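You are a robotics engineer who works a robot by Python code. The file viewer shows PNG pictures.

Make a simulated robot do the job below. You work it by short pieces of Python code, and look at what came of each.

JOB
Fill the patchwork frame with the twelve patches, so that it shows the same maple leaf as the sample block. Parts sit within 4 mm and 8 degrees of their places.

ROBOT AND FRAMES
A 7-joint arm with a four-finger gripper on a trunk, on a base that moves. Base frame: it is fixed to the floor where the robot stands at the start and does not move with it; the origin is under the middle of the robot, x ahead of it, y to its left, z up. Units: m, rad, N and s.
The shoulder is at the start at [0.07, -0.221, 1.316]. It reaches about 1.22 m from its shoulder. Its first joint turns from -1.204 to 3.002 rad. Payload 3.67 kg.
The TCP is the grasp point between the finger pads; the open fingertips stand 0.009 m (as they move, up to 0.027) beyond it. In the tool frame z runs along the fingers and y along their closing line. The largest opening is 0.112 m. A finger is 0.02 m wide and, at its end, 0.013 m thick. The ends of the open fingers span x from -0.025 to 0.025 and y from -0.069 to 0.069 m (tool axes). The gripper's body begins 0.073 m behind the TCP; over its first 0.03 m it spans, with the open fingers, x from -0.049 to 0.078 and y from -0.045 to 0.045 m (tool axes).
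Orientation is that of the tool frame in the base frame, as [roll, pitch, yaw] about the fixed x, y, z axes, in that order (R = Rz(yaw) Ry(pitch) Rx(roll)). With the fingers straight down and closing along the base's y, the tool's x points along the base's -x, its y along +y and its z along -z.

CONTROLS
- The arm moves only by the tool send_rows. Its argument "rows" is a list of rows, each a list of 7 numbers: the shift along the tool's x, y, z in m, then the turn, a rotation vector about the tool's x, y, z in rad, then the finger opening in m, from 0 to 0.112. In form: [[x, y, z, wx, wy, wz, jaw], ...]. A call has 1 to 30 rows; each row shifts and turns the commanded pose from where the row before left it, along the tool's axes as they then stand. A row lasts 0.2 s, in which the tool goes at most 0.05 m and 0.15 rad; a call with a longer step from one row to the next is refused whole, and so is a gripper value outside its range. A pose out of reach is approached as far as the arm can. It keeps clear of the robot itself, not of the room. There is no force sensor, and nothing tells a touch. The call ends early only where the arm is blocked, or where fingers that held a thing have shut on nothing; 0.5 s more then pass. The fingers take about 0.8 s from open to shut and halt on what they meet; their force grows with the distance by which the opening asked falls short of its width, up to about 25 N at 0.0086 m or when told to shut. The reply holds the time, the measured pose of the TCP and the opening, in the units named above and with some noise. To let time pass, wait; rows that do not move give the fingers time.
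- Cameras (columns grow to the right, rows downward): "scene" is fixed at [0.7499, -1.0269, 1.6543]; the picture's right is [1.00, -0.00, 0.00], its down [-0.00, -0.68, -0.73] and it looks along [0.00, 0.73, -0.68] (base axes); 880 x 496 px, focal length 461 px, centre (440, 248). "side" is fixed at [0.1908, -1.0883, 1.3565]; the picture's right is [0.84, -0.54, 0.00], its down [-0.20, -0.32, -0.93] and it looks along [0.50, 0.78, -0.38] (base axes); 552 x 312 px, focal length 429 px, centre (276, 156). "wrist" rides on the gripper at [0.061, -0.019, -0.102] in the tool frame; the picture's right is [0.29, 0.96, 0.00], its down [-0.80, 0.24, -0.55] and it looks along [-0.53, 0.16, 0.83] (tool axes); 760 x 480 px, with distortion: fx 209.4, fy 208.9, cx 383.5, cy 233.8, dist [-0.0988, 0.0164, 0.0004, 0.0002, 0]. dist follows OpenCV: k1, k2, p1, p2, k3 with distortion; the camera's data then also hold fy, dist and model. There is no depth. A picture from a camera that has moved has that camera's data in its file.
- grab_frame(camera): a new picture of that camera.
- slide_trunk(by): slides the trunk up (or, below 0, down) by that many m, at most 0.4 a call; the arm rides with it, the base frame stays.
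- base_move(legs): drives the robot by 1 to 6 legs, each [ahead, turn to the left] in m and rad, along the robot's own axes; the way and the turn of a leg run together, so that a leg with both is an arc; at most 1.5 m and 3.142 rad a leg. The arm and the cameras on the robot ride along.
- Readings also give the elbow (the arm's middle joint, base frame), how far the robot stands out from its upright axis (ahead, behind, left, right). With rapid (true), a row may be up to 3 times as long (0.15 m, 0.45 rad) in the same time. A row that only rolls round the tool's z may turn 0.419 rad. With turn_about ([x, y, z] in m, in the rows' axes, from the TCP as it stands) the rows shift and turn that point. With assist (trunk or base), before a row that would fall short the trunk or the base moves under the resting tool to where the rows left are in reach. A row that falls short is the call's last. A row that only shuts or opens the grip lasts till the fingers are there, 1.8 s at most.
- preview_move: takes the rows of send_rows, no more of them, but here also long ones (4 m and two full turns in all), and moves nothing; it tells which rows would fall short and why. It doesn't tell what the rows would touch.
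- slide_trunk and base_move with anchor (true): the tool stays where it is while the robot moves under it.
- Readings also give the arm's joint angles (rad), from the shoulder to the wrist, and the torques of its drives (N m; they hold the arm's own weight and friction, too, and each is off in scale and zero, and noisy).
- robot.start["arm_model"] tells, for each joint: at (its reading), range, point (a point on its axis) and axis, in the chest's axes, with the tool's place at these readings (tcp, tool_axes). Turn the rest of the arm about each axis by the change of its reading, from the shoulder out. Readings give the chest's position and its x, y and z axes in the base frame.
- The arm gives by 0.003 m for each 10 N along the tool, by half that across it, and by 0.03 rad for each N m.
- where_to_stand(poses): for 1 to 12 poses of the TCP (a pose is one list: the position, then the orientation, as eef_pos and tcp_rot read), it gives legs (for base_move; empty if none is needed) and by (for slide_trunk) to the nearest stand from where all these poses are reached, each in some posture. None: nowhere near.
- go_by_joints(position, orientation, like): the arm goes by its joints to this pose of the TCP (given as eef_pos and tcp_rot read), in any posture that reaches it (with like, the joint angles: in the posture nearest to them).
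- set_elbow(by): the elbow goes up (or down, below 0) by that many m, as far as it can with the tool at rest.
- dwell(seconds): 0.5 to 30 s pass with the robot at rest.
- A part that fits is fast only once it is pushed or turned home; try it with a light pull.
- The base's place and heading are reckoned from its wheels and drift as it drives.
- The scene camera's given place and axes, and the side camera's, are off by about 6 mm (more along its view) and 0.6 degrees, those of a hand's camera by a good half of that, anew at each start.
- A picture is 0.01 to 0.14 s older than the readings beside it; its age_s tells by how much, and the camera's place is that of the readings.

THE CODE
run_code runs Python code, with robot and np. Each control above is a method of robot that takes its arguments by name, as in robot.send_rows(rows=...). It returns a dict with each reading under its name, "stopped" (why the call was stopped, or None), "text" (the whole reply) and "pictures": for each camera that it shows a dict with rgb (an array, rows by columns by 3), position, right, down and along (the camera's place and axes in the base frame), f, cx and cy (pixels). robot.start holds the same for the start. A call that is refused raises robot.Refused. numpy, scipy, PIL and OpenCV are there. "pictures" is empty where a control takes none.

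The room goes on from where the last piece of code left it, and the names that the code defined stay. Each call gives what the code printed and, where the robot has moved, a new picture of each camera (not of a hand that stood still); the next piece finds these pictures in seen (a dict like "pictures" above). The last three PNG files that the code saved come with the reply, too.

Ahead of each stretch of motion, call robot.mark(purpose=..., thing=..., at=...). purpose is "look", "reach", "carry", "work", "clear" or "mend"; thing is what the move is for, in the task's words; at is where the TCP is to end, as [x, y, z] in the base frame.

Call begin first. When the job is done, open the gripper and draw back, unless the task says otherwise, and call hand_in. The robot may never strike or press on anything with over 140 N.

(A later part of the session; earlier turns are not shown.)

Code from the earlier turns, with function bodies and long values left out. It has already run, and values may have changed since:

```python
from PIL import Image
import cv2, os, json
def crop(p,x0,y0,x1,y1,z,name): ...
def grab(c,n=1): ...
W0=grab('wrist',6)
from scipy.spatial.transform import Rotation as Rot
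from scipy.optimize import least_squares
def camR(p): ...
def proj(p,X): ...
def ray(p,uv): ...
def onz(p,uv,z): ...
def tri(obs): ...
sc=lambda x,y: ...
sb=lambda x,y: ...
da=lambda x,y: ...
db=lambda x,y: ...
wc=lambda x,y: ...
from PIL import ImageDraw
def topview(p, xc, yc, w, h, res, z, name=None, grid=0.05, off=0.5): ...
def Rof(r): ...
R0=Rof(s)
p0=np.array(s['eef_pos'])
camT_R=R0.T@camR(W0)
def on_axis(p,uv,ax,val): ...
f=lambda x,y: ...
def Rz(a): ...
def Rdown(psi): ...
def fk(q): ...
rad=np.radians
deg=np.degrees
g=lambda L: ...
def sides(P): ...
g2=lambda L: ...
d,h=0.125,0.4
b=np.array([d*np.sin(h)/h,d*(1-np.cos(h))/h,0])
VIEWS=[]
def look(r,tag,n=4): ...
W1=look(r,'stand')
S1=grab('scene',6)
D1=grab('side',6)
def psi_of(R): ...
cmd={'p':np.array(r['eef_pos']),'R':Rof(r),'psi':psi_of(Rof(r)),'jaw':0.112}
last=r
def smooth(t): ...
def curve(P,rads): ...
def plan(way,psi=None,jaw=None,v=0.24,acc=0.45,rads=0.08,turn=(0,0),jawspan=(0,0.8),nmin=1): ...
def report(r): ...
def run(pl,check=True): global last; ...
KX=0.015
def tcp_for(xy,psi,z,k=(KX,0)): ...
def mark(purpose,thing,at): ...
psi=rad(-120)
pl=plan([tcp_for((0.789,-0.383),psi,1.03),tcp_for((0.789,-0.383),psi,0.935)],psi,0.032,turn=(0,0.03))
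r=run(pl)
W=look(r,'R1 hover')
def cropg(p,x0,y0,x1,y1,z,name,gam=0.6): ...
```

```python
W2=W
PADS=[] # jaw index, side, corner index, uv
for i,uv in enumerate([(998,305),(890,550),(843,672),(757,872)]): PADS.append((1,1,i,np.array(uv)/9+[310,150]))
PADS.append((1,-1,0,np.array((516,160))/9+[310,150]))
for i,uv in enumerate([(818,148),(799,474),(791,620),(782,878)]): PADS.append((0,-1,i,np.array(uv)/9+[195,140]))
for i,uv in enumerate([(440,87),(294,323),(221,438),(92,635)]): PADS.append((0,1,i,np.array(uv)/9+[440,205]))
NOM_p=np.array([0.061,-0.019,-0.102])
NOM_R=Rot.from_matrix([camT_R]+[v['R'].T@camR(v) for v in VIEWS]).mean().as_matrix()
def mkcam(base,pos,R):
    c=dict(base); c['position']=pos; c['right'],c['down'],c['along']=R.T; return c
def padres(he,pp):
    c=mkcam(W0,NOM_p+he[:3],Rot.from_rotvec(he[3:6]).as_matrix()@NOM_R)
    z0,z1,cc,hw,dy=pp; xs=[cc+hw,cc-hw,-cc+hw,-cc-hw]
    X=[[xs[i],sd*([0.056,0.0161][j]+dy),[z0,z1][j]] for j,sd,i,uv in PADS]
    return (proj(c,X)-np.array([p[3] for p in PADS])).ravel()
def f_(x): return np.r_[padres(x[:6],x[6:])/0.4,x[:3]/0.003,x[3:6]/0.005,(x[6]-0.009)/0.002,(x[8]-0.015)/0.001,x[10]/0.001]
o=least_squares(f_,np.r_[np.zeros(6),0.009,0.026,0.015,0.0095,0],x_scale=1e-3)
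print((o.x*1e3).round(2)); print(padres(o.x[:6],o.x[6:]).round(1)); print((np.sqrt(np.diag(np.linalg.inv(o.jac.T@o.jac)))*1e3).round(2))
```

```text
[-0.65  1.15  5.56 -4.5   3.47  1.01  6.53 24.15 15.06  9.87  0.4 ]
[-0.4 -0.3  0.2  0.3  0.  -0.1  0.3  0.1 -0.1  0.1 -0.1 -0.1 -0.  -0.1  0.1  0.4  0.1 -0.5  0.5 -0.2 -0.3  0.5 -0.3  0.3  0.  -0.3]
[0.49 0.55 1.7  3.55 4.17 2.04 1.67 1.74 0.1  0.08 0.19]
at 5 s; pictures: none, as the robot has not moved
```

```python
from scipy.ndimage import map_coordinates
HE=o.x[:6].copy(); PP=o.x[6:].copy()
DIM={'a':0.025,'L':0.0486,'zt':0.861,'zf':0.868,'fi':0.0785,'fo':0.0925,'sc':0.052,'sa':0.025}
POSE={'R1':[0.7888,-0.3838,rad(2)],'R2':[0.549,0.070,rad(47)],'Y':[0.954,-0.591,rad(13)],'BS':[0.679,0.349,rad(20)],
'B1':[0.668,-0.3536,rad(135)],'B2':[0.6688,-0.2785,rad(51)],'B3':[0.576,0.0,rad(70)],'B4':[0.482,0.397,rad(130)],
'O1':[0.7398,-0.279,rad(-152)],'O2':[0.687,-0.155,rad(44)],'O3':[0.661,0.076,rad(-10)],'O4':[0.513,0.477,rad(-130)],'F':[0.8092,-0.601,rad(16.9)]}
POSE={k:np.array(v) for k,v in POSE.items()}
def is_sq(n): return n in('R1','R2','Y','BS')
def sqv(a): return np.array([[a,-a],[a,a],[-a,a],[-a,-a]])
def verts(n,D=None):
    D=D or DIM
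    if is_sq(n): return sqv(D['a'])
    if n=='Fi': return sqv(D['fi'])[::-1]
    if n=='Fo': return sqv(D['fo'])
    if n=='Fs': return sqv(D['sa'])-D['sc']
    L=D['L']; return np.array([[L*2**.5/3,0],[-L*2**.5/6,L/2**.5],[-L*2**.5/6,-L/2**.5]])
def place(V,ps,z):
    c,s_=np.cos(ps[2]),np.sin(ps[2]); return np.c_[V@np.array([[c,s_],[-s_,c]])+ps[:2],np.full(len(V),z)]
def toolcam(he=None):
    he=HE if he is None else he; return mkcam(W0,NOM_p+he[:3],Rot.from_rotvec(he[3:6]).as_matrix()@NOM_R)
def toolpose(w):  # mean of the reading and of the camera's given place
    if 'tp' not in w:
        R=Rot.from_matrix([w['R'],camR(w)@NOM_R.T]).mean().as_matrix(); w['tp']=((w['p']+w['position']-R@NOM_p)/2,R)
    return w['tp']
def cal(w,he=None,dv=None):
    he=HE if he is None else he; dv=w.get('dv',np.zeros(6)) if dv is None else dv
    dR=Rot.from_rotvec(dv[3:]).as_matrix()
    if 'dist' not in w: return mkcam(w,w['position']+dv[:3],dR@camR(w))
    p,R=toolpose(w); R=dR@R
    return mkcam(w,p+dv[:3]+R@(NOM_p+he[:3]),R@Rot.from_rotvec(he[3:6]).as_matrix()@NOM_R)
import itertools
def ztip(j): return PP[1]-(PP[1]-PP[0])*((j-0.032)/0.08)**2
def fmask(j):
    m=np.zeros((480,760),np.uint8); c=toolcam(); zt=ztip(j); h=j/2
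    def hull(P): cv2.fillConvexPoly(m,cv2.convexHull((proj(c,np.array(P))-.5).round().astype(np.int32)),1)
    for sx in(1,-1):
        for sy in(1,-1):
            B=lambda xs,ys,zs:[(sx*x,sy*y,z) for x,y,z in itertools.product(xs,ys,zs)]
            hull(B((0.005,0.0255),(h,h+0.0135),(zt,zt-0.05)))
            hull(B((0.003,0.028),(h+0.003,h+0.019),(zt-0.046,zt-0.06)))
            hull(B((0.003,0.027),(h,h+0.019),(zt-0.055,))+B((0.003,0.027),(0.014,0.038),(-0.066,)))
    m[325:]=1
    return cv2.dilate(m,np.ones((5,5),np.uint8))
def edgepts(V3,e,t): return V3[e]*(1-t)[:,None]+V3[(e+1)%len(V3)]*t[:,None]
def measure(c,V3,rng=2.5,mask=None,uniform=True,minc=22,step=1.5):
    img=c['rgb'].astype(np.float32); H,Wd=img.shape[:2]; E=[];Tt=[]
    for e in range(len(V3)):
        t=np.linspace(0,1,12); uv=proj(c,edgepts(V3,np.full(12,e),t)); n=int(np.clip(np.linalg.norm(np.diff(uv,axis=0),axis=1).sum()/step,4,60))
        E+=[e]*n; Tt+=list(np.linspace(0.06 if len(V3)==4 else 0.13,0.94 if len(V3)==4 else 0.87,n))
    E=np.array(E);Tt=np.array(Tt); X=edgepts(V3,E,Tt); uv=proj(c,X); tg=proj(c,edgepts(V3,E,Tt+1e-3))-uv; tg/=np.linalg.norm(tg,axis=1)[:,None]
    nr=np.c_[-tg[:,1],tg[:,0]]
    cc=(X-c['position'])@camR(c); ok=(cc[:,2]>0.02)&(np.hypot(cc[:,0],cc[:,1])<2.3*cc[:,2])&(uv[:,0]>5)&(uv[:,0]<Wd-5)&(uv[:,1]>5)&(uv[:,1]<H-5)
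    ts=np.arange(-rng-2,rng+2.01,0.125); Q=uv[:,None]+nr[:,None]*ts[None,:,None]-0.5
    if mask is not None: ok&=map_coordinates(mask,[Q[...,1],Q[...,0]],order=0,mode='nearest')[:,np.abs(ts)<1.6].max(1)==0
    if ok.sum()<3: return None
    prof=np.stack([map_coordinates(img[...,k],[Q[...,1],Q[...,0]],order=1,mode='nearest') for k in range(3)],-1)
    out=[]; 
    if uniform:
        Xi=V3.mean(0)+(X-V3.mean(0))*0.72; ui=proj(c,Xi)[ok]-.5
        top=np.median(np.stack([map_coordinates(img[...,k],[ui[:,1],ui[:,0]],order=1,mode='nearest') for k in range(3)],-1),0)
    for i in np.where(ok)[0]:
        P=prof[i]; ref=top if uniform else P[:6].mean(0)
        d=np.linalg.norm(P-ref,axis=1); dc=np.minimum(d,70); g_=np.zeros(len(ts)); g_[6:-6]=dc[12:]-dc[:-12]; g_[np.abs(ts)>rng]=0
        k=g_.argmax(); ci=P[max(k-14,0):k-8].mean(0) if k>9 else None
        if ci is None or np.linalg.norm(ci-ref)>0.2*np.linalg.norm(ref): continue
        d=np.linalg.norm(P-ci,axis=1); pk=d[k:k+12].max()
        if pk<minc: continue
        m=k-8+np.argmax(d[k-8:k+12]>pk/2); t0=ts[m-1]+0.125*(pk/2-d[m-1])/max(d[m]-d[m-1],1e-6)
        out.append((E[i],Tt[i],*(uv[i]+nr[i]*t0),*nr[i]))
    return np.array(out) if len(out)>=3 else None
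def eres(c,V3,M): return ((proj(c,edgepts(V3,M[:,0].astype(int),M[:,1]))-M[:,2:4])*M[:,4:6]).sum(1)
def fit(c,n,ps,z,mask=None,rngs=(6,3,2),freez=False):
    x=np.r_[ps,z].astype(float); V=verts(n)
    for rg in rngs:
        M=measure(c,place(V,x,x[3]),rg,mask,uniform=n not in('Fi','Fo'))
        if M is None: return None
        x0=x.copy()
        o=least_squares(lambda y:np.r_[eres(c,place(V,y,y[3]),M),(y[:3]-x0[:3])/[0.02,0.02,0.5],(y[3]-z)/(0.05 if freez else 1e-6)],x,loss='cauchy' if rg<3 else 'soft_l1',f_scale=0.4,x_scale=[1e-3,1e-3,0.03,1e-3]); x=o.x
    e=eres(c,place(V,x,x[3]),M)
    return x,M,np.median(np.abs(e)),np.bincount(M[np.abs(e)<0.6,0].astype(int),minlength=len(V))
def show(c,items,box,z,name,gam=0.8):
    x0,y0,x1,y1=box; a=(255*(c['rgb']/255.)**gam).astype(np.uint8)
    im=Image.fromarray(a).crop(box).resize((int((x1-x0)*z),int((y1-y0)*z)),Image.BICUBIC); d=ImageDraw.Draw(im)
    for V3,M in items:
        if V3 is not None:
            for e in range(len(V3)):
                X=edgepts(V3,np.full(15,e),np.linspace(0,1,15)); cc=(X-c['position'])@camR(c); X=X[(cc[:,2]>0.01)&(np.hypot(cc[:,0],cc[:,1])<2.6*cc[:,2])]
                if len(X)>1: d.line([tuple(q) for q in (proj(c,X)-[x0,y0])*z],fill=(0,255,0))
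        if M is not None:
            for q in (M[:,2:4]-[x0,y0])*z: d.ellipse([q[0]-1.5,q[1]-1.5,q[0]+1.5,q[1]+1.5],fill=(255,0,255))
    im.save(name)
for w,names,nm,box,z in [(W2,['R1','B1','B2'],'a.png',(320,110,570,270),6),(W1,['R1','B1','B2','O1','O2','Y','B3','R2','O3'],'b.png',(110,10,610,240),3)]:
    c=cal(w); it=[]
    for n in names:
        f=fit(c,n,POSE[n],0.857,fmask(w['jaw']),rngs=(8,5,3,2)); print(w['tag'],n,f[0],deg(f[0][2]).round(1),f[2].round(2),f[3]); it.append((place(verts(n),f[0],f[0][3]),f[1])); w.setdefault('M',{})[n]=f[1]
    show(c,it,box,z,nm)
print(fit(cal(W2),'R1',POSE['R1'],0.857,fmask(0.032),rngs=(8,5,3,2),freez=True)[0])
```

```text
R1 hover R1 [ 0.7879 -0.3801  0.063   0.857 ] 3.6 0.3 [ 0  0 26 31]
R1 hover B1 [ 0.6775 -0.3515  2.1937  0.857 ] 125.7 0.18 [2 0 0]
R1 hover B2 [ 0.6669 -0.2738  0.888   0.857 ] 50.9 0.17 [ 7 29 23]
stand R1 [ 0.7874 -0.378   0.068   0.857 ] 3.9 0.3 [ 5 18 16 18]
stand B1 [ 0.6674 -0.3482  2.3487  0.857 ] 134.6 0.23 [20 30 19]
stand B2 [ 0.6676 -0.2734  0.8908  0.857 ] 51.0 0.1 [19 24 18]
stand O1 [ 0.7394 -0.2732 -2.6649  0.857 ] -152.7 0.5 [19 11 10]
stand O2 [ 0.6836 -0.1453  0.7037  0.857 ] 40.3 0.19 [19 22  2]
stand Y [ 0.9536 -0.5842  0.2351  0.857 ] 13.5 0.07 [20 19 23 19]
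stand B3 [0.5732 0.0096 1.1567 0.857 ] 66.3 0.15 [13 20 12]
stand R2 [0.5456 0.0804 0.8214 0.857 ] 47.1 0.23 [ 1 13 14 12]
stand O3 [ 0.6587  0.0891 -0.1033  0.857 ] -5.9 0.2 [ 6 15  9]
[ 0.7883 -0.3808  0.0637  0.8622]
at 5 s; pictures: a.png, b.png
```

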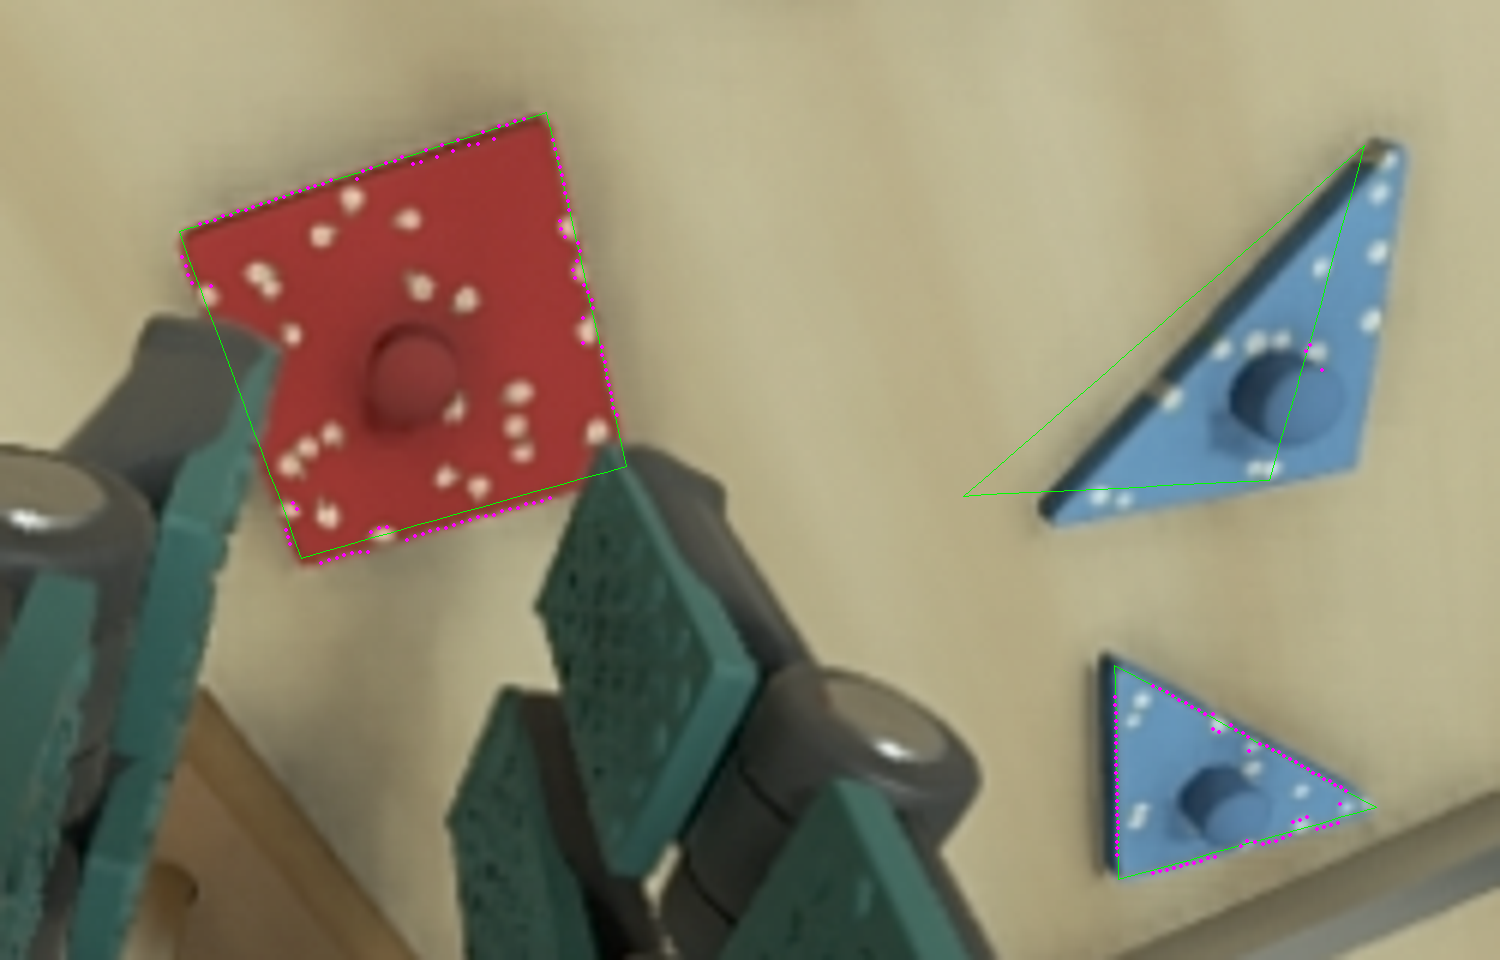

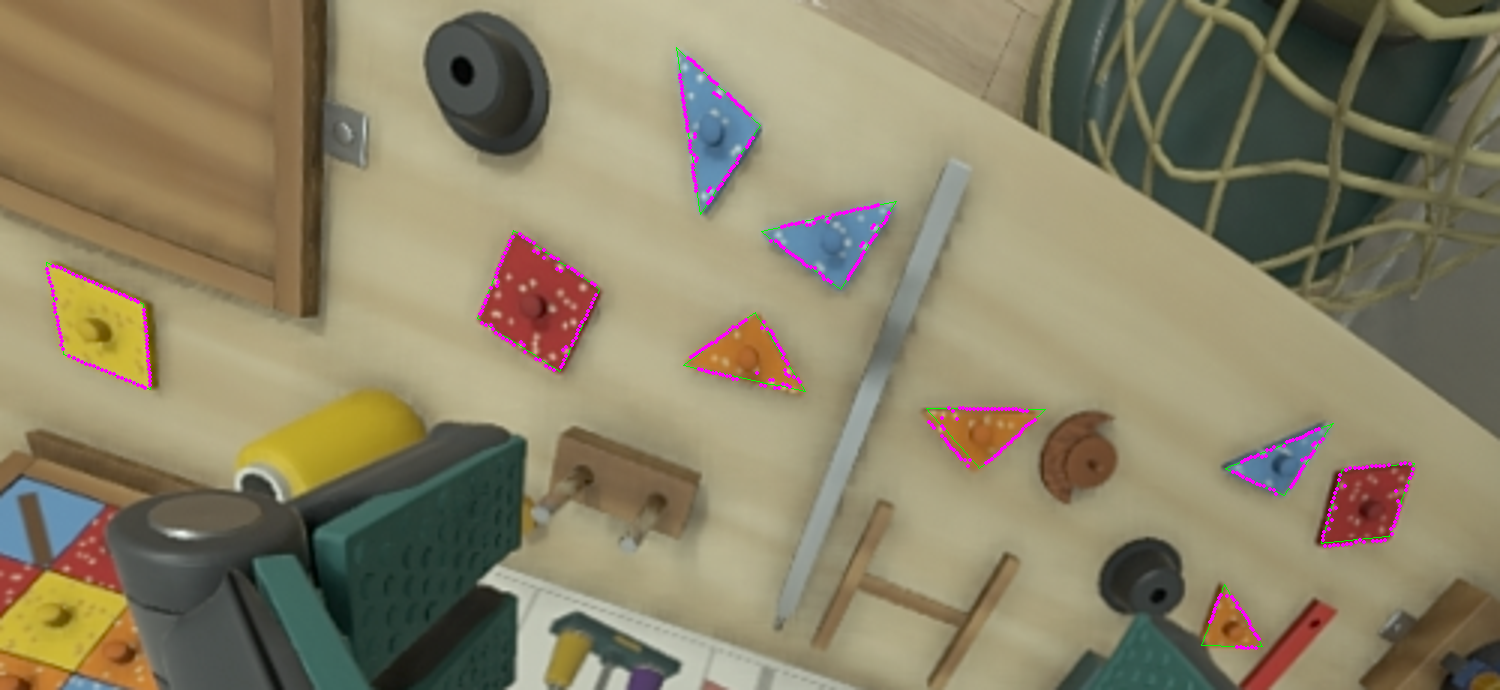

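```python
from scipy.special import ndtr
YCC=np.array([[.299,.587,.114],[-.169,-.331,.5],[.5,-.419,-.081]])
_B={}
def basis(rng,sig):
    if (rng,sig) not in _B:
        ts=np.arange(-rng-1.75,rng+1.76,0.25); t0,w=np.meshgrid(np.arange(-rng,rng+.01,0.1),np.r_[0,0.3,0.6,1,1.4,1.8,2.3,3,4,6]); t0=t0.ravel();w=w.ravel()
        A1=1-ndtr((ts-t0[:,None])/sig);A3=ndtr((ts-(t0+w)[:,None])/sig);A=np.stack([A1,1-A1-A3,A3],-1)
        A=np.concatenate([A,np.tile(np.diag([1.0,0.5,0.01])[None],(len(t0),1,1))],1)
        _B[rng,sig]=(ts,t0,w,np.linalg.qr(A)[0])
    return _B[rng,sig]
def samp(img,Q,order=1): return np.stack([map_coordinates(img[...,k],[Q[...,1]-.5,Q[...,0]-.5],order=order,mode='nearest') for k in range(3)],-1)
def colmask(rgb,n):
    r,g,b=[rgb[...,k].astype(float)+1 for k in range(3)]
    if n[0]=='R': return (g<0.42*r)&(b<0.45*r)&(g<1.6*b+12)
    if n[0]=='O': return (g>0.36*r)&(g<0.66*r)&(b<0.3*r)
    if n[0]=='Y': return (g>0.7*r)&(b<0.36*r)
    return (b>1.3*r)&(b>1.12*g)
def measure(c,V3,rng=2,mask=None,n=None,chunk=7):
    img=c['rgb'].astype(np.float32); H,Wd=img.shape[:2]; out=[]; ts,T0,Ww,QY=basis(rng,0.65); QC=basis(rng,0.9)[3]; top=None
    if n is not None and n not in('Fi','Fo'):
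        wt=np.random.RandomState(0).dirichlet(np.ones(len(V3))*0.5,400); col=samp(img,proj(c,wt@V3)); k=colmask(col,n)
        if k.sum()<15: return None
        top=np.median(col[k],0)
    for e in range(len(V3)):
        uv=proj(c,edgepts(V3,np.full(12,e),np.linspace(0,1,12))); N=int(np.clip(np.linalg.norm(np.diff(uv,axis=0),axis=1).sum(),14,150))
        m=0.06 if len(V3)==4 else 0.14; Tt=np.linspace(m,1-m,N); E=np.full(N,e)
        X=edgepts(V3,E,Tt); uv=proj(c,X); tg=proj(c,edgepts(V3,E,Tt+1e-3))-uv; tg/=np.linalg.norm(tg,axis=1)[:,None]; nr=np.c_[-tg[:,1],tg[:,0]]
        cc=(X-c['position'])@camR(c); ok=(cc[:,2]>0.02)&(np.hypot(cc[:,0],cc[:,1])<2.3*cc[:,2])&(uv[:,0]>5)&(uv[:,0]<Wd-5)&(uv[:,1]>5)&(uv[:,1]<H-5)
        Q=uv[:,None]+nr[:,None]*ts[None,:,None]
        if mask is not None: ok&=map_coordinates(mask,[Q[...,1]-.5,Q[...,0]-.5],order=0,mode='nearest')[:,np.abs(ts)<1.6].max(1)==0
        idx=np.where(ok)[0]
        if len(idx)<4: continue
        prof=samp(img,Q)
        for runi in np.split(idx,np.where(np.diff(idx)>1)[0]+1):
            if len(runi)<4: continue
            for ch in np.array_split(runi,max(1,len(runi)//chunk)):
                if top is not None:
                    dev=np.linalg.norm(prof[ch][:,ts<-rng+0.3]-top,axis=2).max(1); ch=ch[dev<0.33*np.linalg.norm(top)]
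                    if len(ch)<2: continue
                P=np.median(prof[ch],0); ref=P[:4].mean(0)
                if np.linalg.norm(P-ref,axis=1).max()<18: continue
                Yv=np.r_[P,[1.0*ref],[0.5*0.42*ref],[0.01*P[-1]]]@YCC.T
                cost=(Yv**2).sum()-((Yv[:,0]@QY)**2).sum(1)-((Yv[:,1]@QC)**2).sum(1)-((Yv[:,2]@QC)**2).sum(1)
                k=cost.argmin()
                if abs(T0[k])>rng-0.05: continue
                i=ch[len(ch)//2]; out.append((e,Tt[i],*(uv[i]+nr[i]*T0[k]),*nr[i],Ww[k]))
    return np.array(out) if len(out)>=3 else None
def coarse(c,n,ps,z,mask=None,rg=0.012,ra=12):
    cm=colmask(c['rgb'],n).astype(np.float32)*2-1
    if mask is not None: cm[mask>0]=0
    cm=cv2.GaussianBlur(cm,(0,0),1.0); V=verts(n); cen=V.mean(0); t=np.linspace(0,1,12)[:-1]
    B=np.concatenate([V[e]*(1-t)[:,None]+V[(e+1)%len(V)]*t[:,None] for e in range(len(V))])-cen
    Pt=np.concatenate([B*.6,B*.85,B*1.15,B*1.35])+cen; wt=np.repeat([1,1,-1,-.5],len(B)); best=(-1e9,)
    G=np.array([(a,b,0) for a in np.arange(-rg,rg+1e-6,0.001) for b in np.arange(-rg,rg+1e-6,0.001)])
    for da in rad(np.arange(-ra,ra+.1,2)):
        X=place(Pt,np.array(ps)+[0,0,da],z-0.001)[None]+G[:,None]; uv=proj(c,X.reshape(-1,3))-.5
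        sc_=map_coordinates(cm,[uv[:,1],uv[:,0]],order=1).reshape(len(G),-1)@wt; k=sc_.argmax()
        if sc_[k]>best[0]: best=(sc_[k],np.array(ps)+G[k]+[0,0,da])
    return best[1]
def fit(c,n,ps,z,mask=None,rngs=(3,2,1.5),freez=False,rg=0.012,ra=12):
    if rg: ps=coarse(c,n,ps,z,mask,rg,ra)
    x=np.r_[ps,z].astype(float); V=verts(n)
    for rn in rngs:
        M=measure(c,place(V,x,x[3]),rn,mask,n)
        if M is None: return None
        x0=x.copy()
        o=least_squares(lambda y:np.r_[eres(c,place(V,y,y[3]),M),(y[:3]-x0[:3])/[0.01,0.01,0.3],(y[3]-z)/(0.05 if freez else 1e-6)],x,loss='soft_l1',f_scale=0.2,x_scale=[1e-3,1e-3,0.03,1e-3]); x=o.x
    e=eres(c,place(V,x,x[3]),M)
    return x,M,np.median(np.abs(e)),np.bincount(M[np.abs(e)<0.6,0].astype(int),minlength=len(V))
def fitview(w,names,z,box=None,zoom=4,nm='a.png',**kw):
    c=cal(w); it=[]; res={}
    for n in names:
        f=fit(c,n,POSE[n],z,fmask(w['jaw']) if 'dist' in w else None,**kw)
        if f is None: print(n,'none'); continue
        print(w.get('tag'),n,f[0],deg(f[0][2]).round(1),f[2].round(2),f[3]); it.append((place(verts(n),f[0],f[0][3]),f[1])); w.setdefault('M',{})[n]=f[1]; res[n]=f[0]
    if box: show(c,it,box,zoom,nm)
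    return res
fitview(W2,['R1','B1','B2'],0.860,(320,110,570,270),6,'a.png',freez=True)
fitview(W1,['R1','B1','B2','O1','O2','Y','B3','R2','O3'],0.860,(110,10,610,240),3,'b.png',freez=True)
S1['tag']='scene'; D1['tag']='side'
_=fitview(S1,['R1','B1','B2','O1','O2','Y','B3','R2','O3','O4','B4'],0.861,(340,105,580,425),4,'c.png')
```

```text
R1 hover R1 [ 0.7879 -0.3796  0.0624  0.8592] 3.6 0.02 [2 6 7 9]
R1 hover B1 [ 0.6701 -0.3512  2.345   0.8623] 134.4 0.03 [ 8 13  6]
R1 hover B2 [ 0.6707 -0.2796  0.8864  0.8635] 50.8 0.09 [6 7 5]
stand R1 [ 0.7877 -0.3771  0.0659  0.8591] 3.8 0.08 [4 4 4 4]
stand B1 [ 0.6675 -0.347   2.357   0.8609] 135.0 0.15 [5 8 4]
stand B2 [ 0.6682 -0.2731  0.8914  0.8666] 51.1 0.06 [5 6 4]
stand O1 [ 0.7381 -0.2727 -2.6936  0.8672] -154.3 0.04 [4 6 4]
stand O2 [ 0.6864 -0.1499  0.6898  0.8679] 39.5 0.1 [4 5 3]
stand Y [ 0.9517 -0.5821  0.2331  0.8594] 13.4 0.04 [4 4 5 4]
stand B3 [ 0.5775 -0.0008  1.1439  0.8697] 65.5 0.13 [4 5 3]
stand R2 [0.5494 0.0748 0.8145 0.8642] 46.7 0.06 [3 3 3 3]
stand O3 [ 0.6598  0.0822 -0.072   0.8647] -4.1 0.12 [1 3 2]
scene R1 [ 0.7886 -0.3848  0.0875  0.861 ] 5.0 0.08 [2 2 2 2]
scene B1 [ 0.668  -0.3545  2.3266  0.861 ] 133.3 0.07 [2 4 3]
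scene B2 [ 0.6679 -0.2802  0.8848  0.861 ] 50.7 0.03 [2 3 2]
scene O1 [ 0.7402 -0.2807 -2.6469  0.861 ] -151.7 0.09 [2 3 2]
scene O2 [ 0.6868 -0.1547  0.695   0.861 ] 39.8 0.2 [1 3 2]
scene Y [ 0.954  -0.5914  0.2307  0.861 ] 13.2 0.15 [3 3 3 3]
scene B3 [ 0.5763 -0.002   1.1376  0.861 ] 65.2 0.1 [2 3 2]
scene R2 [0.5512 0.0676 1.1259 0.861 ] 64.5 0.38 [1 2 1 1]
scene O3 [ 0.6611  0.0777 -0.1138  0.861 ] -6.5 0.05 [2 2 2]
scene O4 [ 0.5092  0.4711 -2.4965  0.861 ] -143.0 0.48 [1 0 1]
scene B4 [0.4825 0.3983 2.2672 0.861 ] 129.9 0.47 [1 2 1]
at 5 s; pictures: a.png, b.png, c.png
```

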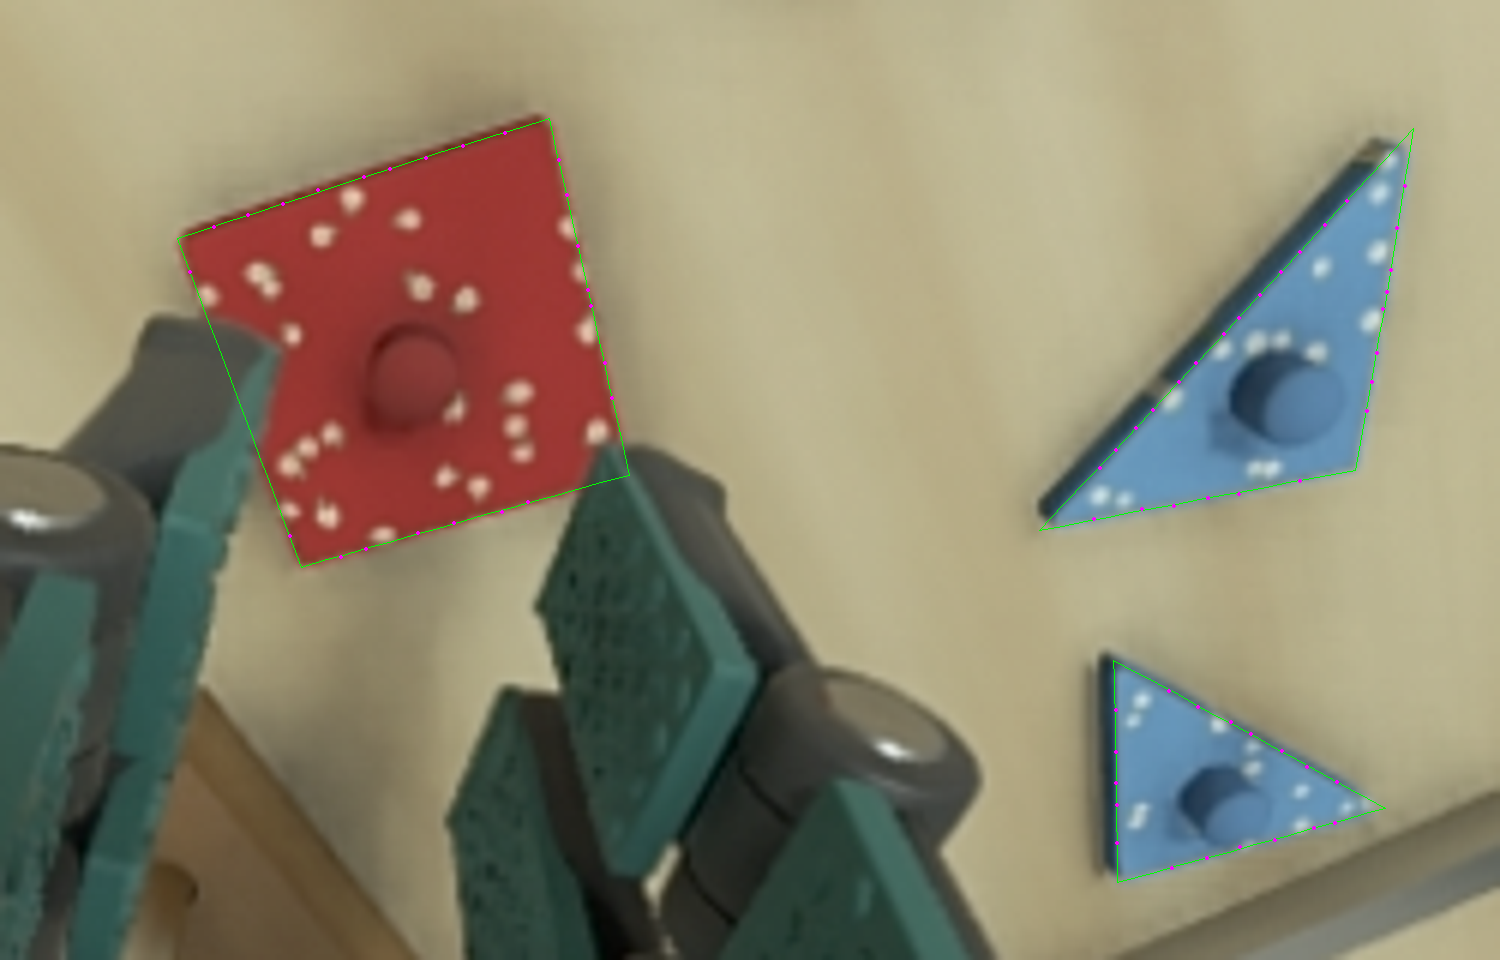

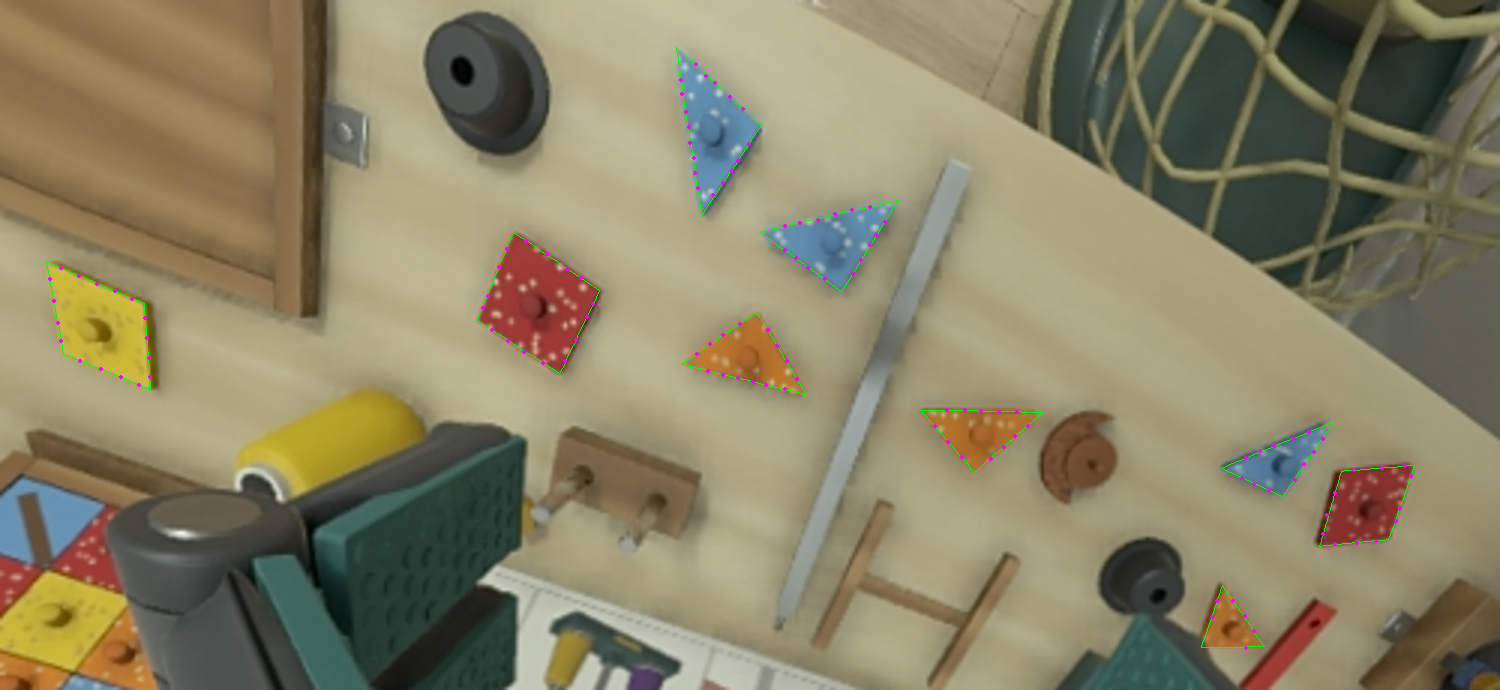

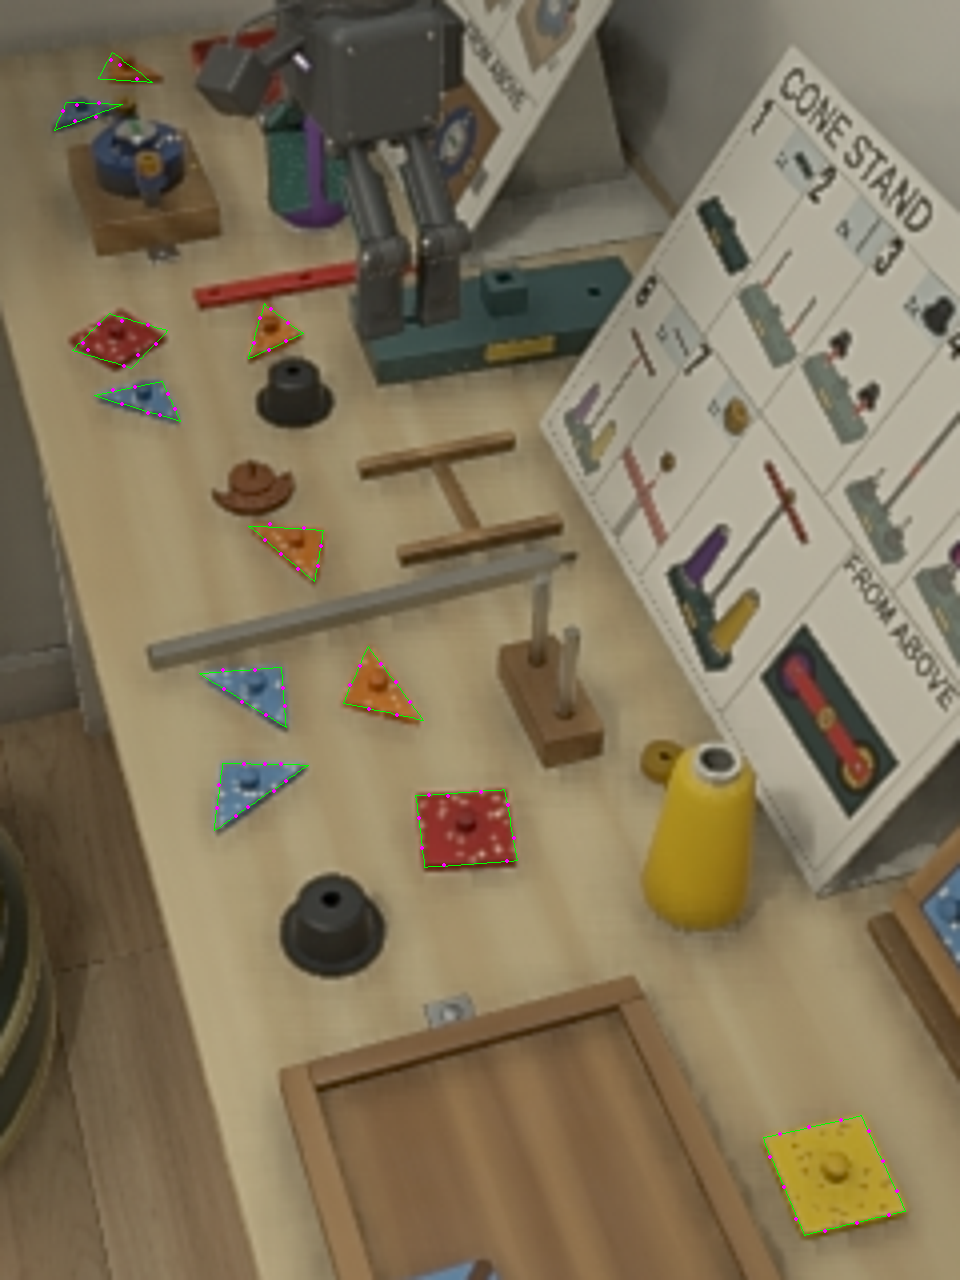

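```python
for n in ['R2','O4','B4']: S1['M'].pop(n)
W0.update(p=p0,R=R0,jaw=0.112,tag='start',sig=np.r_[[0.004]*2,0.001,0.003,0.003,0.008])
fitview(W0,['R1','B1','B2','O1','R2'],0.860); fitview(D1,['R1','Y'],0.860)
S1['sig']=D1['sig']=np.r_[[0.007]*3,[0.012]*3]
SIG=np.r_[[0.0006]*3,[0.002]*3]
from scipy.sparse import lil_matrix
def base_name(n): return n.split('@')[0]
def obj3(n,P,D):
    b=base_name(n)
    if b[0]=='F': return place(verts(b,D),P['F'],D['zp'] if b=='Fs' else D['zf'])
    return place(verts(b,D),P[n],D['zp'] if '@' in n else D['zt'])
DIM['zp']=0.866
def BA(views,dims=('a','L','zt'),verbose=True):
    global HE,PP
    views=[v for v in views if v.get('M')]
    names=sorted({('F' if n[0]=='F' else n) for v in views for n in v['M']}); nd=len(dims); o1=11+nd; o2=o1+3*len(names)
    x0=np.r_[HE,PP,[DIM[k] for k in dims],np.concatenate([POSE[n] for n in names]),np.concatenate([v.get('dv',np.zeros(6)) for v in views])]
    def unpack(x):
        D=dict(DIM); D.update(zip(dims,x[11:o1])); return D,{n:x[o1+3*i:o1+3*i+3] for i,n in enumerate(names)}
    def vres(x,i,D,P):
        v=views[i]; dv=x[o2+6*i:o2+6*i+6]; c=cal(v,x[:6],dv)
        e=np.concatenate([eres(c,obj3(n,P,D),M) for n,M in v['M'].items()])/0.25
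        return np.r_[np.sign(e)*np.sqrt(2*np.log1p(e*e/2)),dv/v.get('sig',SIG)]
    def pres(x): return np.r_[padres(x[:6],x[6:11])/0.4,x[:3]/0.004,x[3:6]/0.006,(x[6]-0.009)/0.002,(x[8]-0.015)/0.001,x[10]/0.001,(x[11:o2]-x0[11:o2])/0.05]
    def full(x):
        D,P=unpack(x); return [pres(x)]+[vres(x,i,D,P) for i in range(len(views))]
    dep=[list(range(len(views))) if (k<6 or 11<=k<o1) else [] for k in range(o1)]
    for n in names: dep+=[[i for i,v in enumerate(views) if any((m==n or (n=='F' and m[0]=='F')) for m in v['M'])]]*3
    for i in range(len(views)): dep+=[[i]]*6
    def jac(x):
        F=full(x); off=np.r_[0,np.cumsum([len(f) for f in F])]; J=np.zeros((off[-1],len(x)))
        for k in range(len(x)):
            y=x.copy(); y[k]+=1e-7; D,P=unpack(y); J[:off[1],k]=(pres(y)-F[0])/1e-7
            for i in dep[k]: J[off[i+1]:off[i+2],k]=(vres(y,i,D,P)-F[i+1])/1e-7
        return J
    o=least_squares(lambda x:np.concatenate(full(x)),x0,jac,x_scale=1e-3,max_nfev=60); x=o.x; sd=np.sqrt(np.diag(np.linalg.inv(o.jac.T@o.jac)))
    HE=x[:6].copy();PP=x[6:11].copy(); D,P=unpack(x); DIM.update(D); POSE.update({k:v.copy() for k,v in P.items()})
    print('HE',(HE*1e3).round(2),'+-',(sd[:6]*1e3).round(2),'PP',(PP*1e3).round(2)); print({k:(round(DIM[k]*1e3,2).item(),round(sd[11+i]*1e3,2).item()) for i,k in enumerate(dims)})
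    for i,v in enumerate(views):
        v['dv']=x[o2+6*i:o2+6*i+6].copy(); c=cal(v)
        if verbose: print(v['tag'],(v['dv']*1e3).round(1),{n:round(float(np.median(np.abs(eres(c,obj3(n,POSE,DIM),M)))),2) for n,M in v['M'].items()})
    print({n:[round(float(a),4) for a in POSE[n][:2]]+[round(float(deg(POSE[n][2])),1)] for n in names})
BA([W0,W1,W2,S1,D1])
```

```text
start R1 [ 0.7851 -0.3773  0.0603  0.86  ] 3.5 0.22 [2 2 2 2]
start B1 [ 0.6656 -0.3474  2.3545  0.86  ] 134.9 0.1 [3 3 2]
start B2 [ 0.6663 -0.2734  0.8634  0.86  ] 49.5 0.08 [2 3 2]
start O1 [ 0.7373 -0.2725 -2.6916  0.86  ] -154.2 0.14 [2 3 2]
start R2 [0.5477 0.0818 0.8364 0.86  ] 47.9 0.08 [2 2 3 2]
side R1 [ 0.7891 -0.3833  0.0241  0.86  ] 1.4 0.26 [1 1 2 2]
side Y [ 0.955  -0.5874  0.2291  0.86  ] 13.1 0.17 [3 2 3 2]
HE [-0.63  1.74  6.33 -0.7   3.6   2.81] +- [0.33 0.27 1.75 1.6  2.01 1.52] PP [ 7.4  25.01 15.06  9.87  0.39]
{'a': (25.25, 0.09), 'L': (49.87, 0.18), 'zt': (856.51, 2.0)}
start [-0.1 -0.7  0.2 -1.7 -0.7  0.9] {'R1': 0.18, 'B1': 0.08, 'B2': 0.16, 'O1': 0.1, 'R2': 0.14}
stand [-0.1 -0.1 -0.  -0.5  0.5  0.2] {'R1': 0.07, 'B1': 0.22, 'B2': 0.08, 'O1': 0.12, 'O2': 0.1, 'Y': 0.04, 'B3': 0.14, 'R2': 0.07, 'O3': 0.17}
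R1 hover [ 0.1  0.1 -0.   0.3 -0.2 -0.6] {'R1': 0.03, 'B1': 0.03, 'B2': 0.09}
scene [ 1.1  1.6 -5.7  3.8  1.6  0.2] {'R1': 0.22, 'B1': 0.07, 'B2': 0.13, 'O1': 0.09, 'O2': 0.14, 'Y': 0.05, 'B3': 0.08, 'O3': 0.11}
side [-0.2 -1.5  5.5 -0.9  8.4  0.7] {'R1': 0.21, 'Y': 0.12}
{'B1': [0.6675, -0.3488, 134.4], 'B2': [0.6677, -0.2743, 50.7], 'B3': [0.5747, 0.0067, 65.7], 'O1': [0.7396, -0.274, -154.0], 'O2': [0.6865, -0.1476, 39.7], 'O3': [0.6602, 0.0869, -5.4], 'R1': [0.7883, -0.3791, 3.5], 'R2': [0.548, 0.0791, 46.8], 'Y': [0.9538, -0.5867, 13.3]}
at 5 s; pictures: none, as the robot has not moved
```

```python
def circ(xy,r,z,n=24): a=np.arange(n)*2*np.pi/n; return np.c_[xy[0]+r*np.cos(a),xy[1]+r*np.sin(a),np.full(n,z)]
it=[]
for n in ['R1','B1','B2']:
    it+=[(circ(POSE[n],0.006,DIM['zt']),None),(circ(POSE[n],0.006,DIM['zt']+0.009),None),(place(verts(n),POSE[n],DIM['zt']-0.005),None)]
show(cal(W2),it,(485,125,565,265),10,'a.png'); crop(W2,485,125,565,265,10,'b.png')
show(cal(W2),it,(340,120,440,220),10,'c.png')
```

```text
at 5 s; pictures: a.png, b.png, c.png
```

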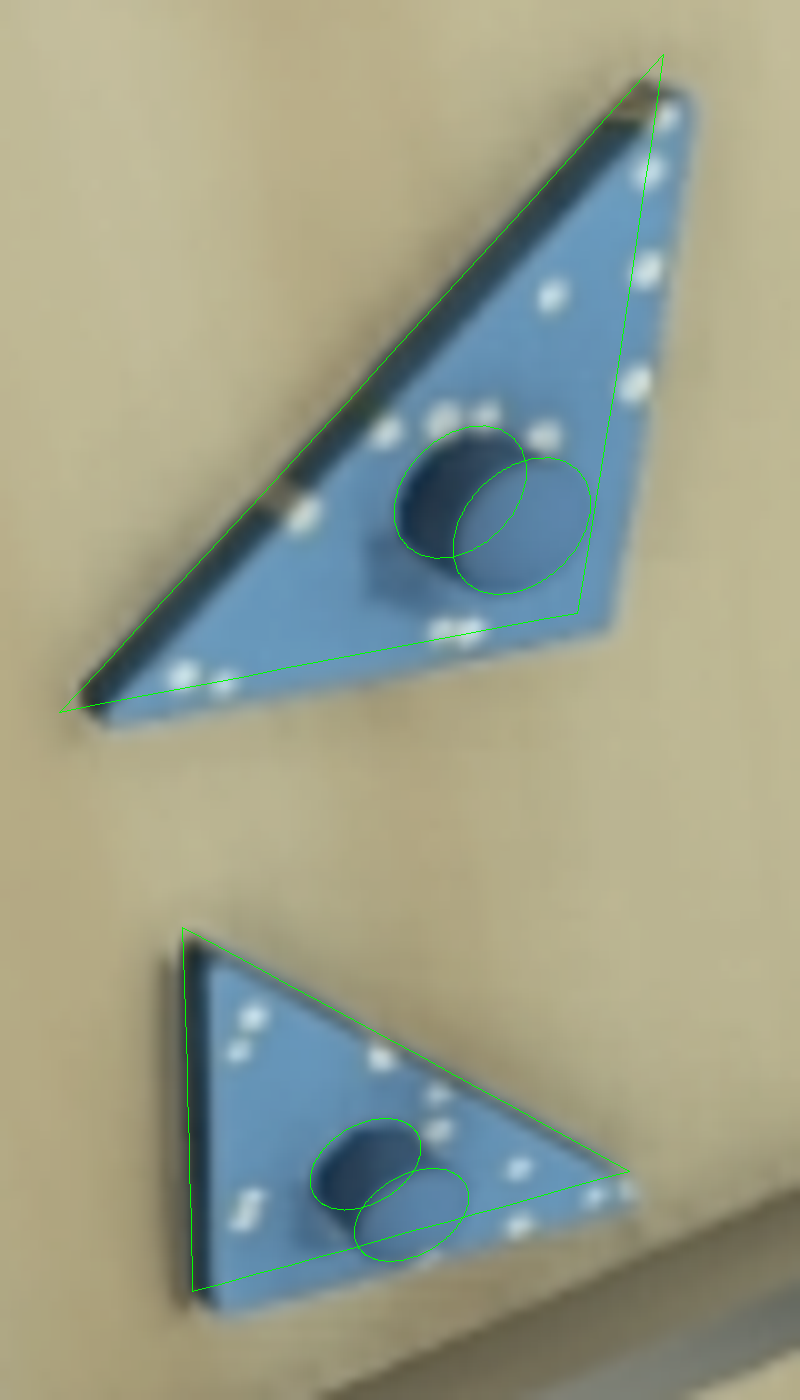

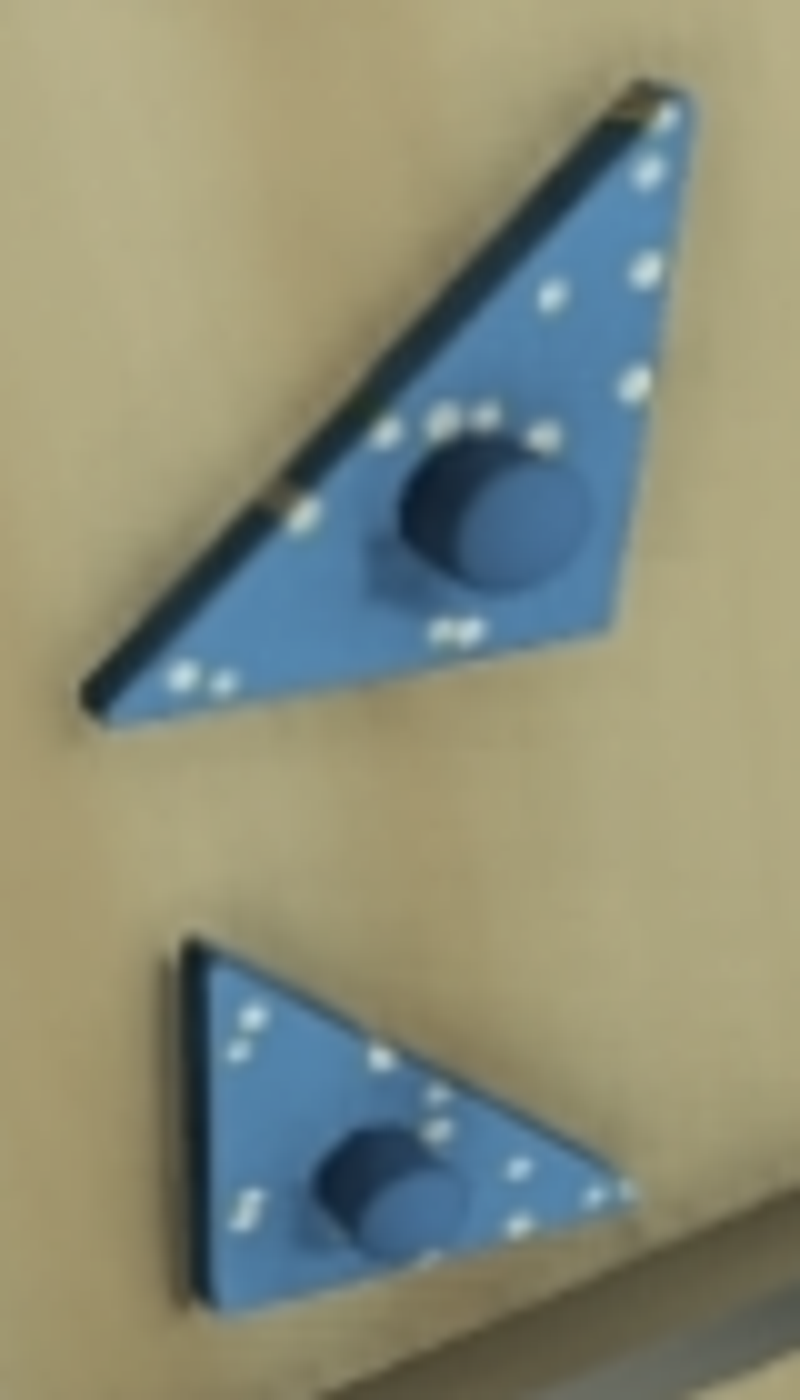

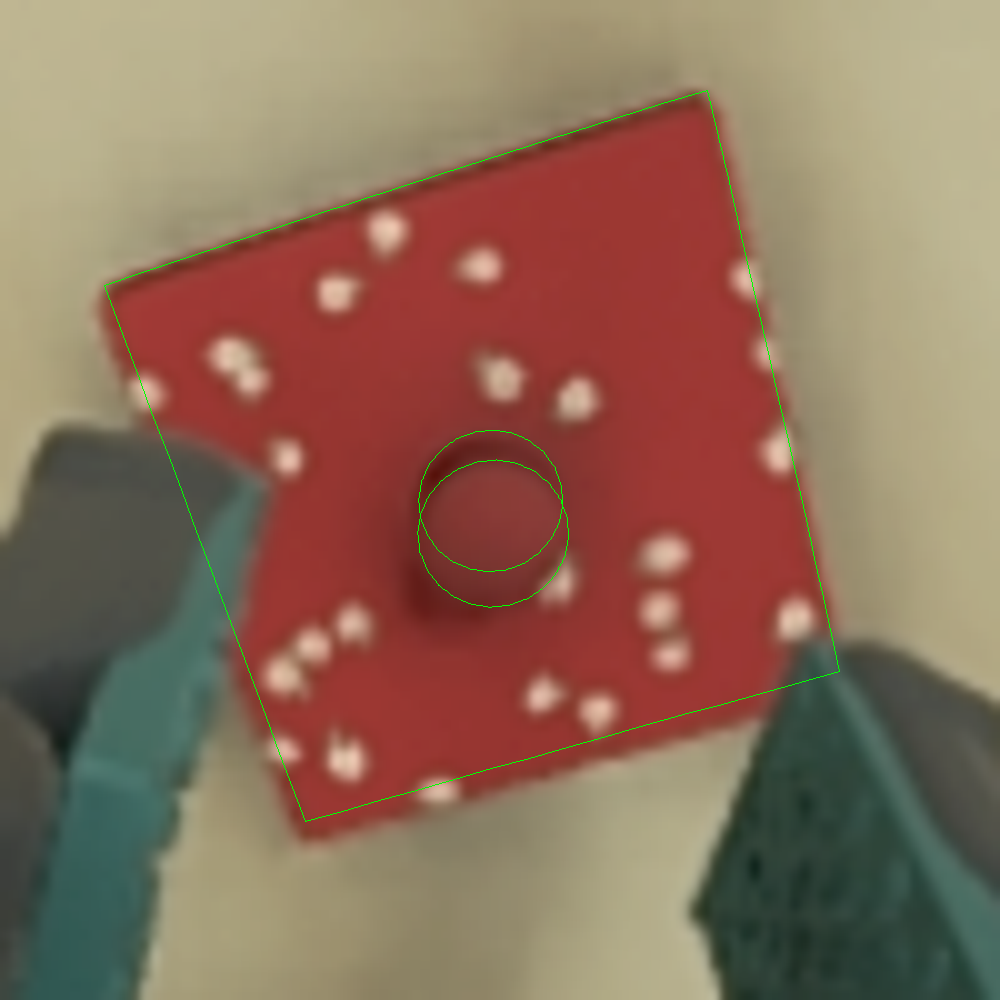

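```python
def actual(w):
    p,R=toolpose(w); dv=w.get('dv',np.zeros(6)); return p+dv[:3],Rot.from_rotvec(dv[3:]).as_matrix()@R
def bias(w): return actual(w)[0]-cmd['p']
def addjaw(pl,j):
    rows,st=pl; e=dict(st[-1] if st else cmd); e['jaw']=j; return rows+[[0,0,0,0,0,0,j]],st+[e]
print(bias(W2))
tg=tcp_for(POSE['R1'],cmd['psi'],DIM['zt']+PP[1]+0.002)
r=run(addjaw(plan([tg-bias(W2)],jaw=0.024,v=0.1,acc=0.25),0.007)); W=look(r,'R1 grip')
cropg(W,300,110,480,300,7,'a.png',0.75)
def inhand(w,n,th0,z0=None,freez=True,nm='b.png',k=(KX,0)):
    # frame H: tool frame turned so that z is up (x same, y and z flipped)
    c=toolcam(); F=np.diag([1,-1,-1.]); c=mkcam(w,F@c['position'],F@camR(c)); z0=-(PP[1]+0.002) if z0 is None else z0
    f=fit(c,n,[k[0],k[1],th0],z0,fmask(w['jaw']),freez=freez,rg=0.003,ra=6)
    print('in hand',n,(f[0][[0,1,3]]*1e3).round(2),deg(f[0][2]).round(2),'(expected %.2f)'%deg(th0),f[2].round(2),f[3])
    if nm: show(c,[(place(verts(n),f[0],f[0][3]),f[1])],(300,100,490,270),6,nm)
    return f[0]
h=inhand(W,'R1',POSE['R1'][2]-cmd['psi'])
```

```text
[-0.0002  0.0011 -0.0011]
t 7.4 stopped None pos [0.7972, -0.3671, 0.8851] psi -120.0 err mm [1.2 0.1 0.5] mrad [ 1.  2. -1.] jaw 0.0124
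  q [2.224, 0.482, -0.581, 1.997, -2.222, 0.257, 0.878] tq [32.18, -17.04, -5.65, -2.69, 0.14, -0.14, 0.02] elbow [0.7179, -0.2423, 1.5629] chest [0.1223, 0.023, 1.3167]
Traceback (most recent call last):
  File "code17", line 18, in <module>
    h=inhand(W,'R1',POSE['R1'][2]-cmd['psi'])
  File "code17", line 15, in inhand
    print('in hand',n,(f[0][[0,1,3]]*1e3).round(2),deg(f[0][2]).round(2),'(expected %.2f)'%deg(th0),f[2].round(2),f[3])
                       ~^^^
TypeError: 'NoneType' object is not subscriptable
at 7 s; pictures: scene, wrist, side, a.png
```

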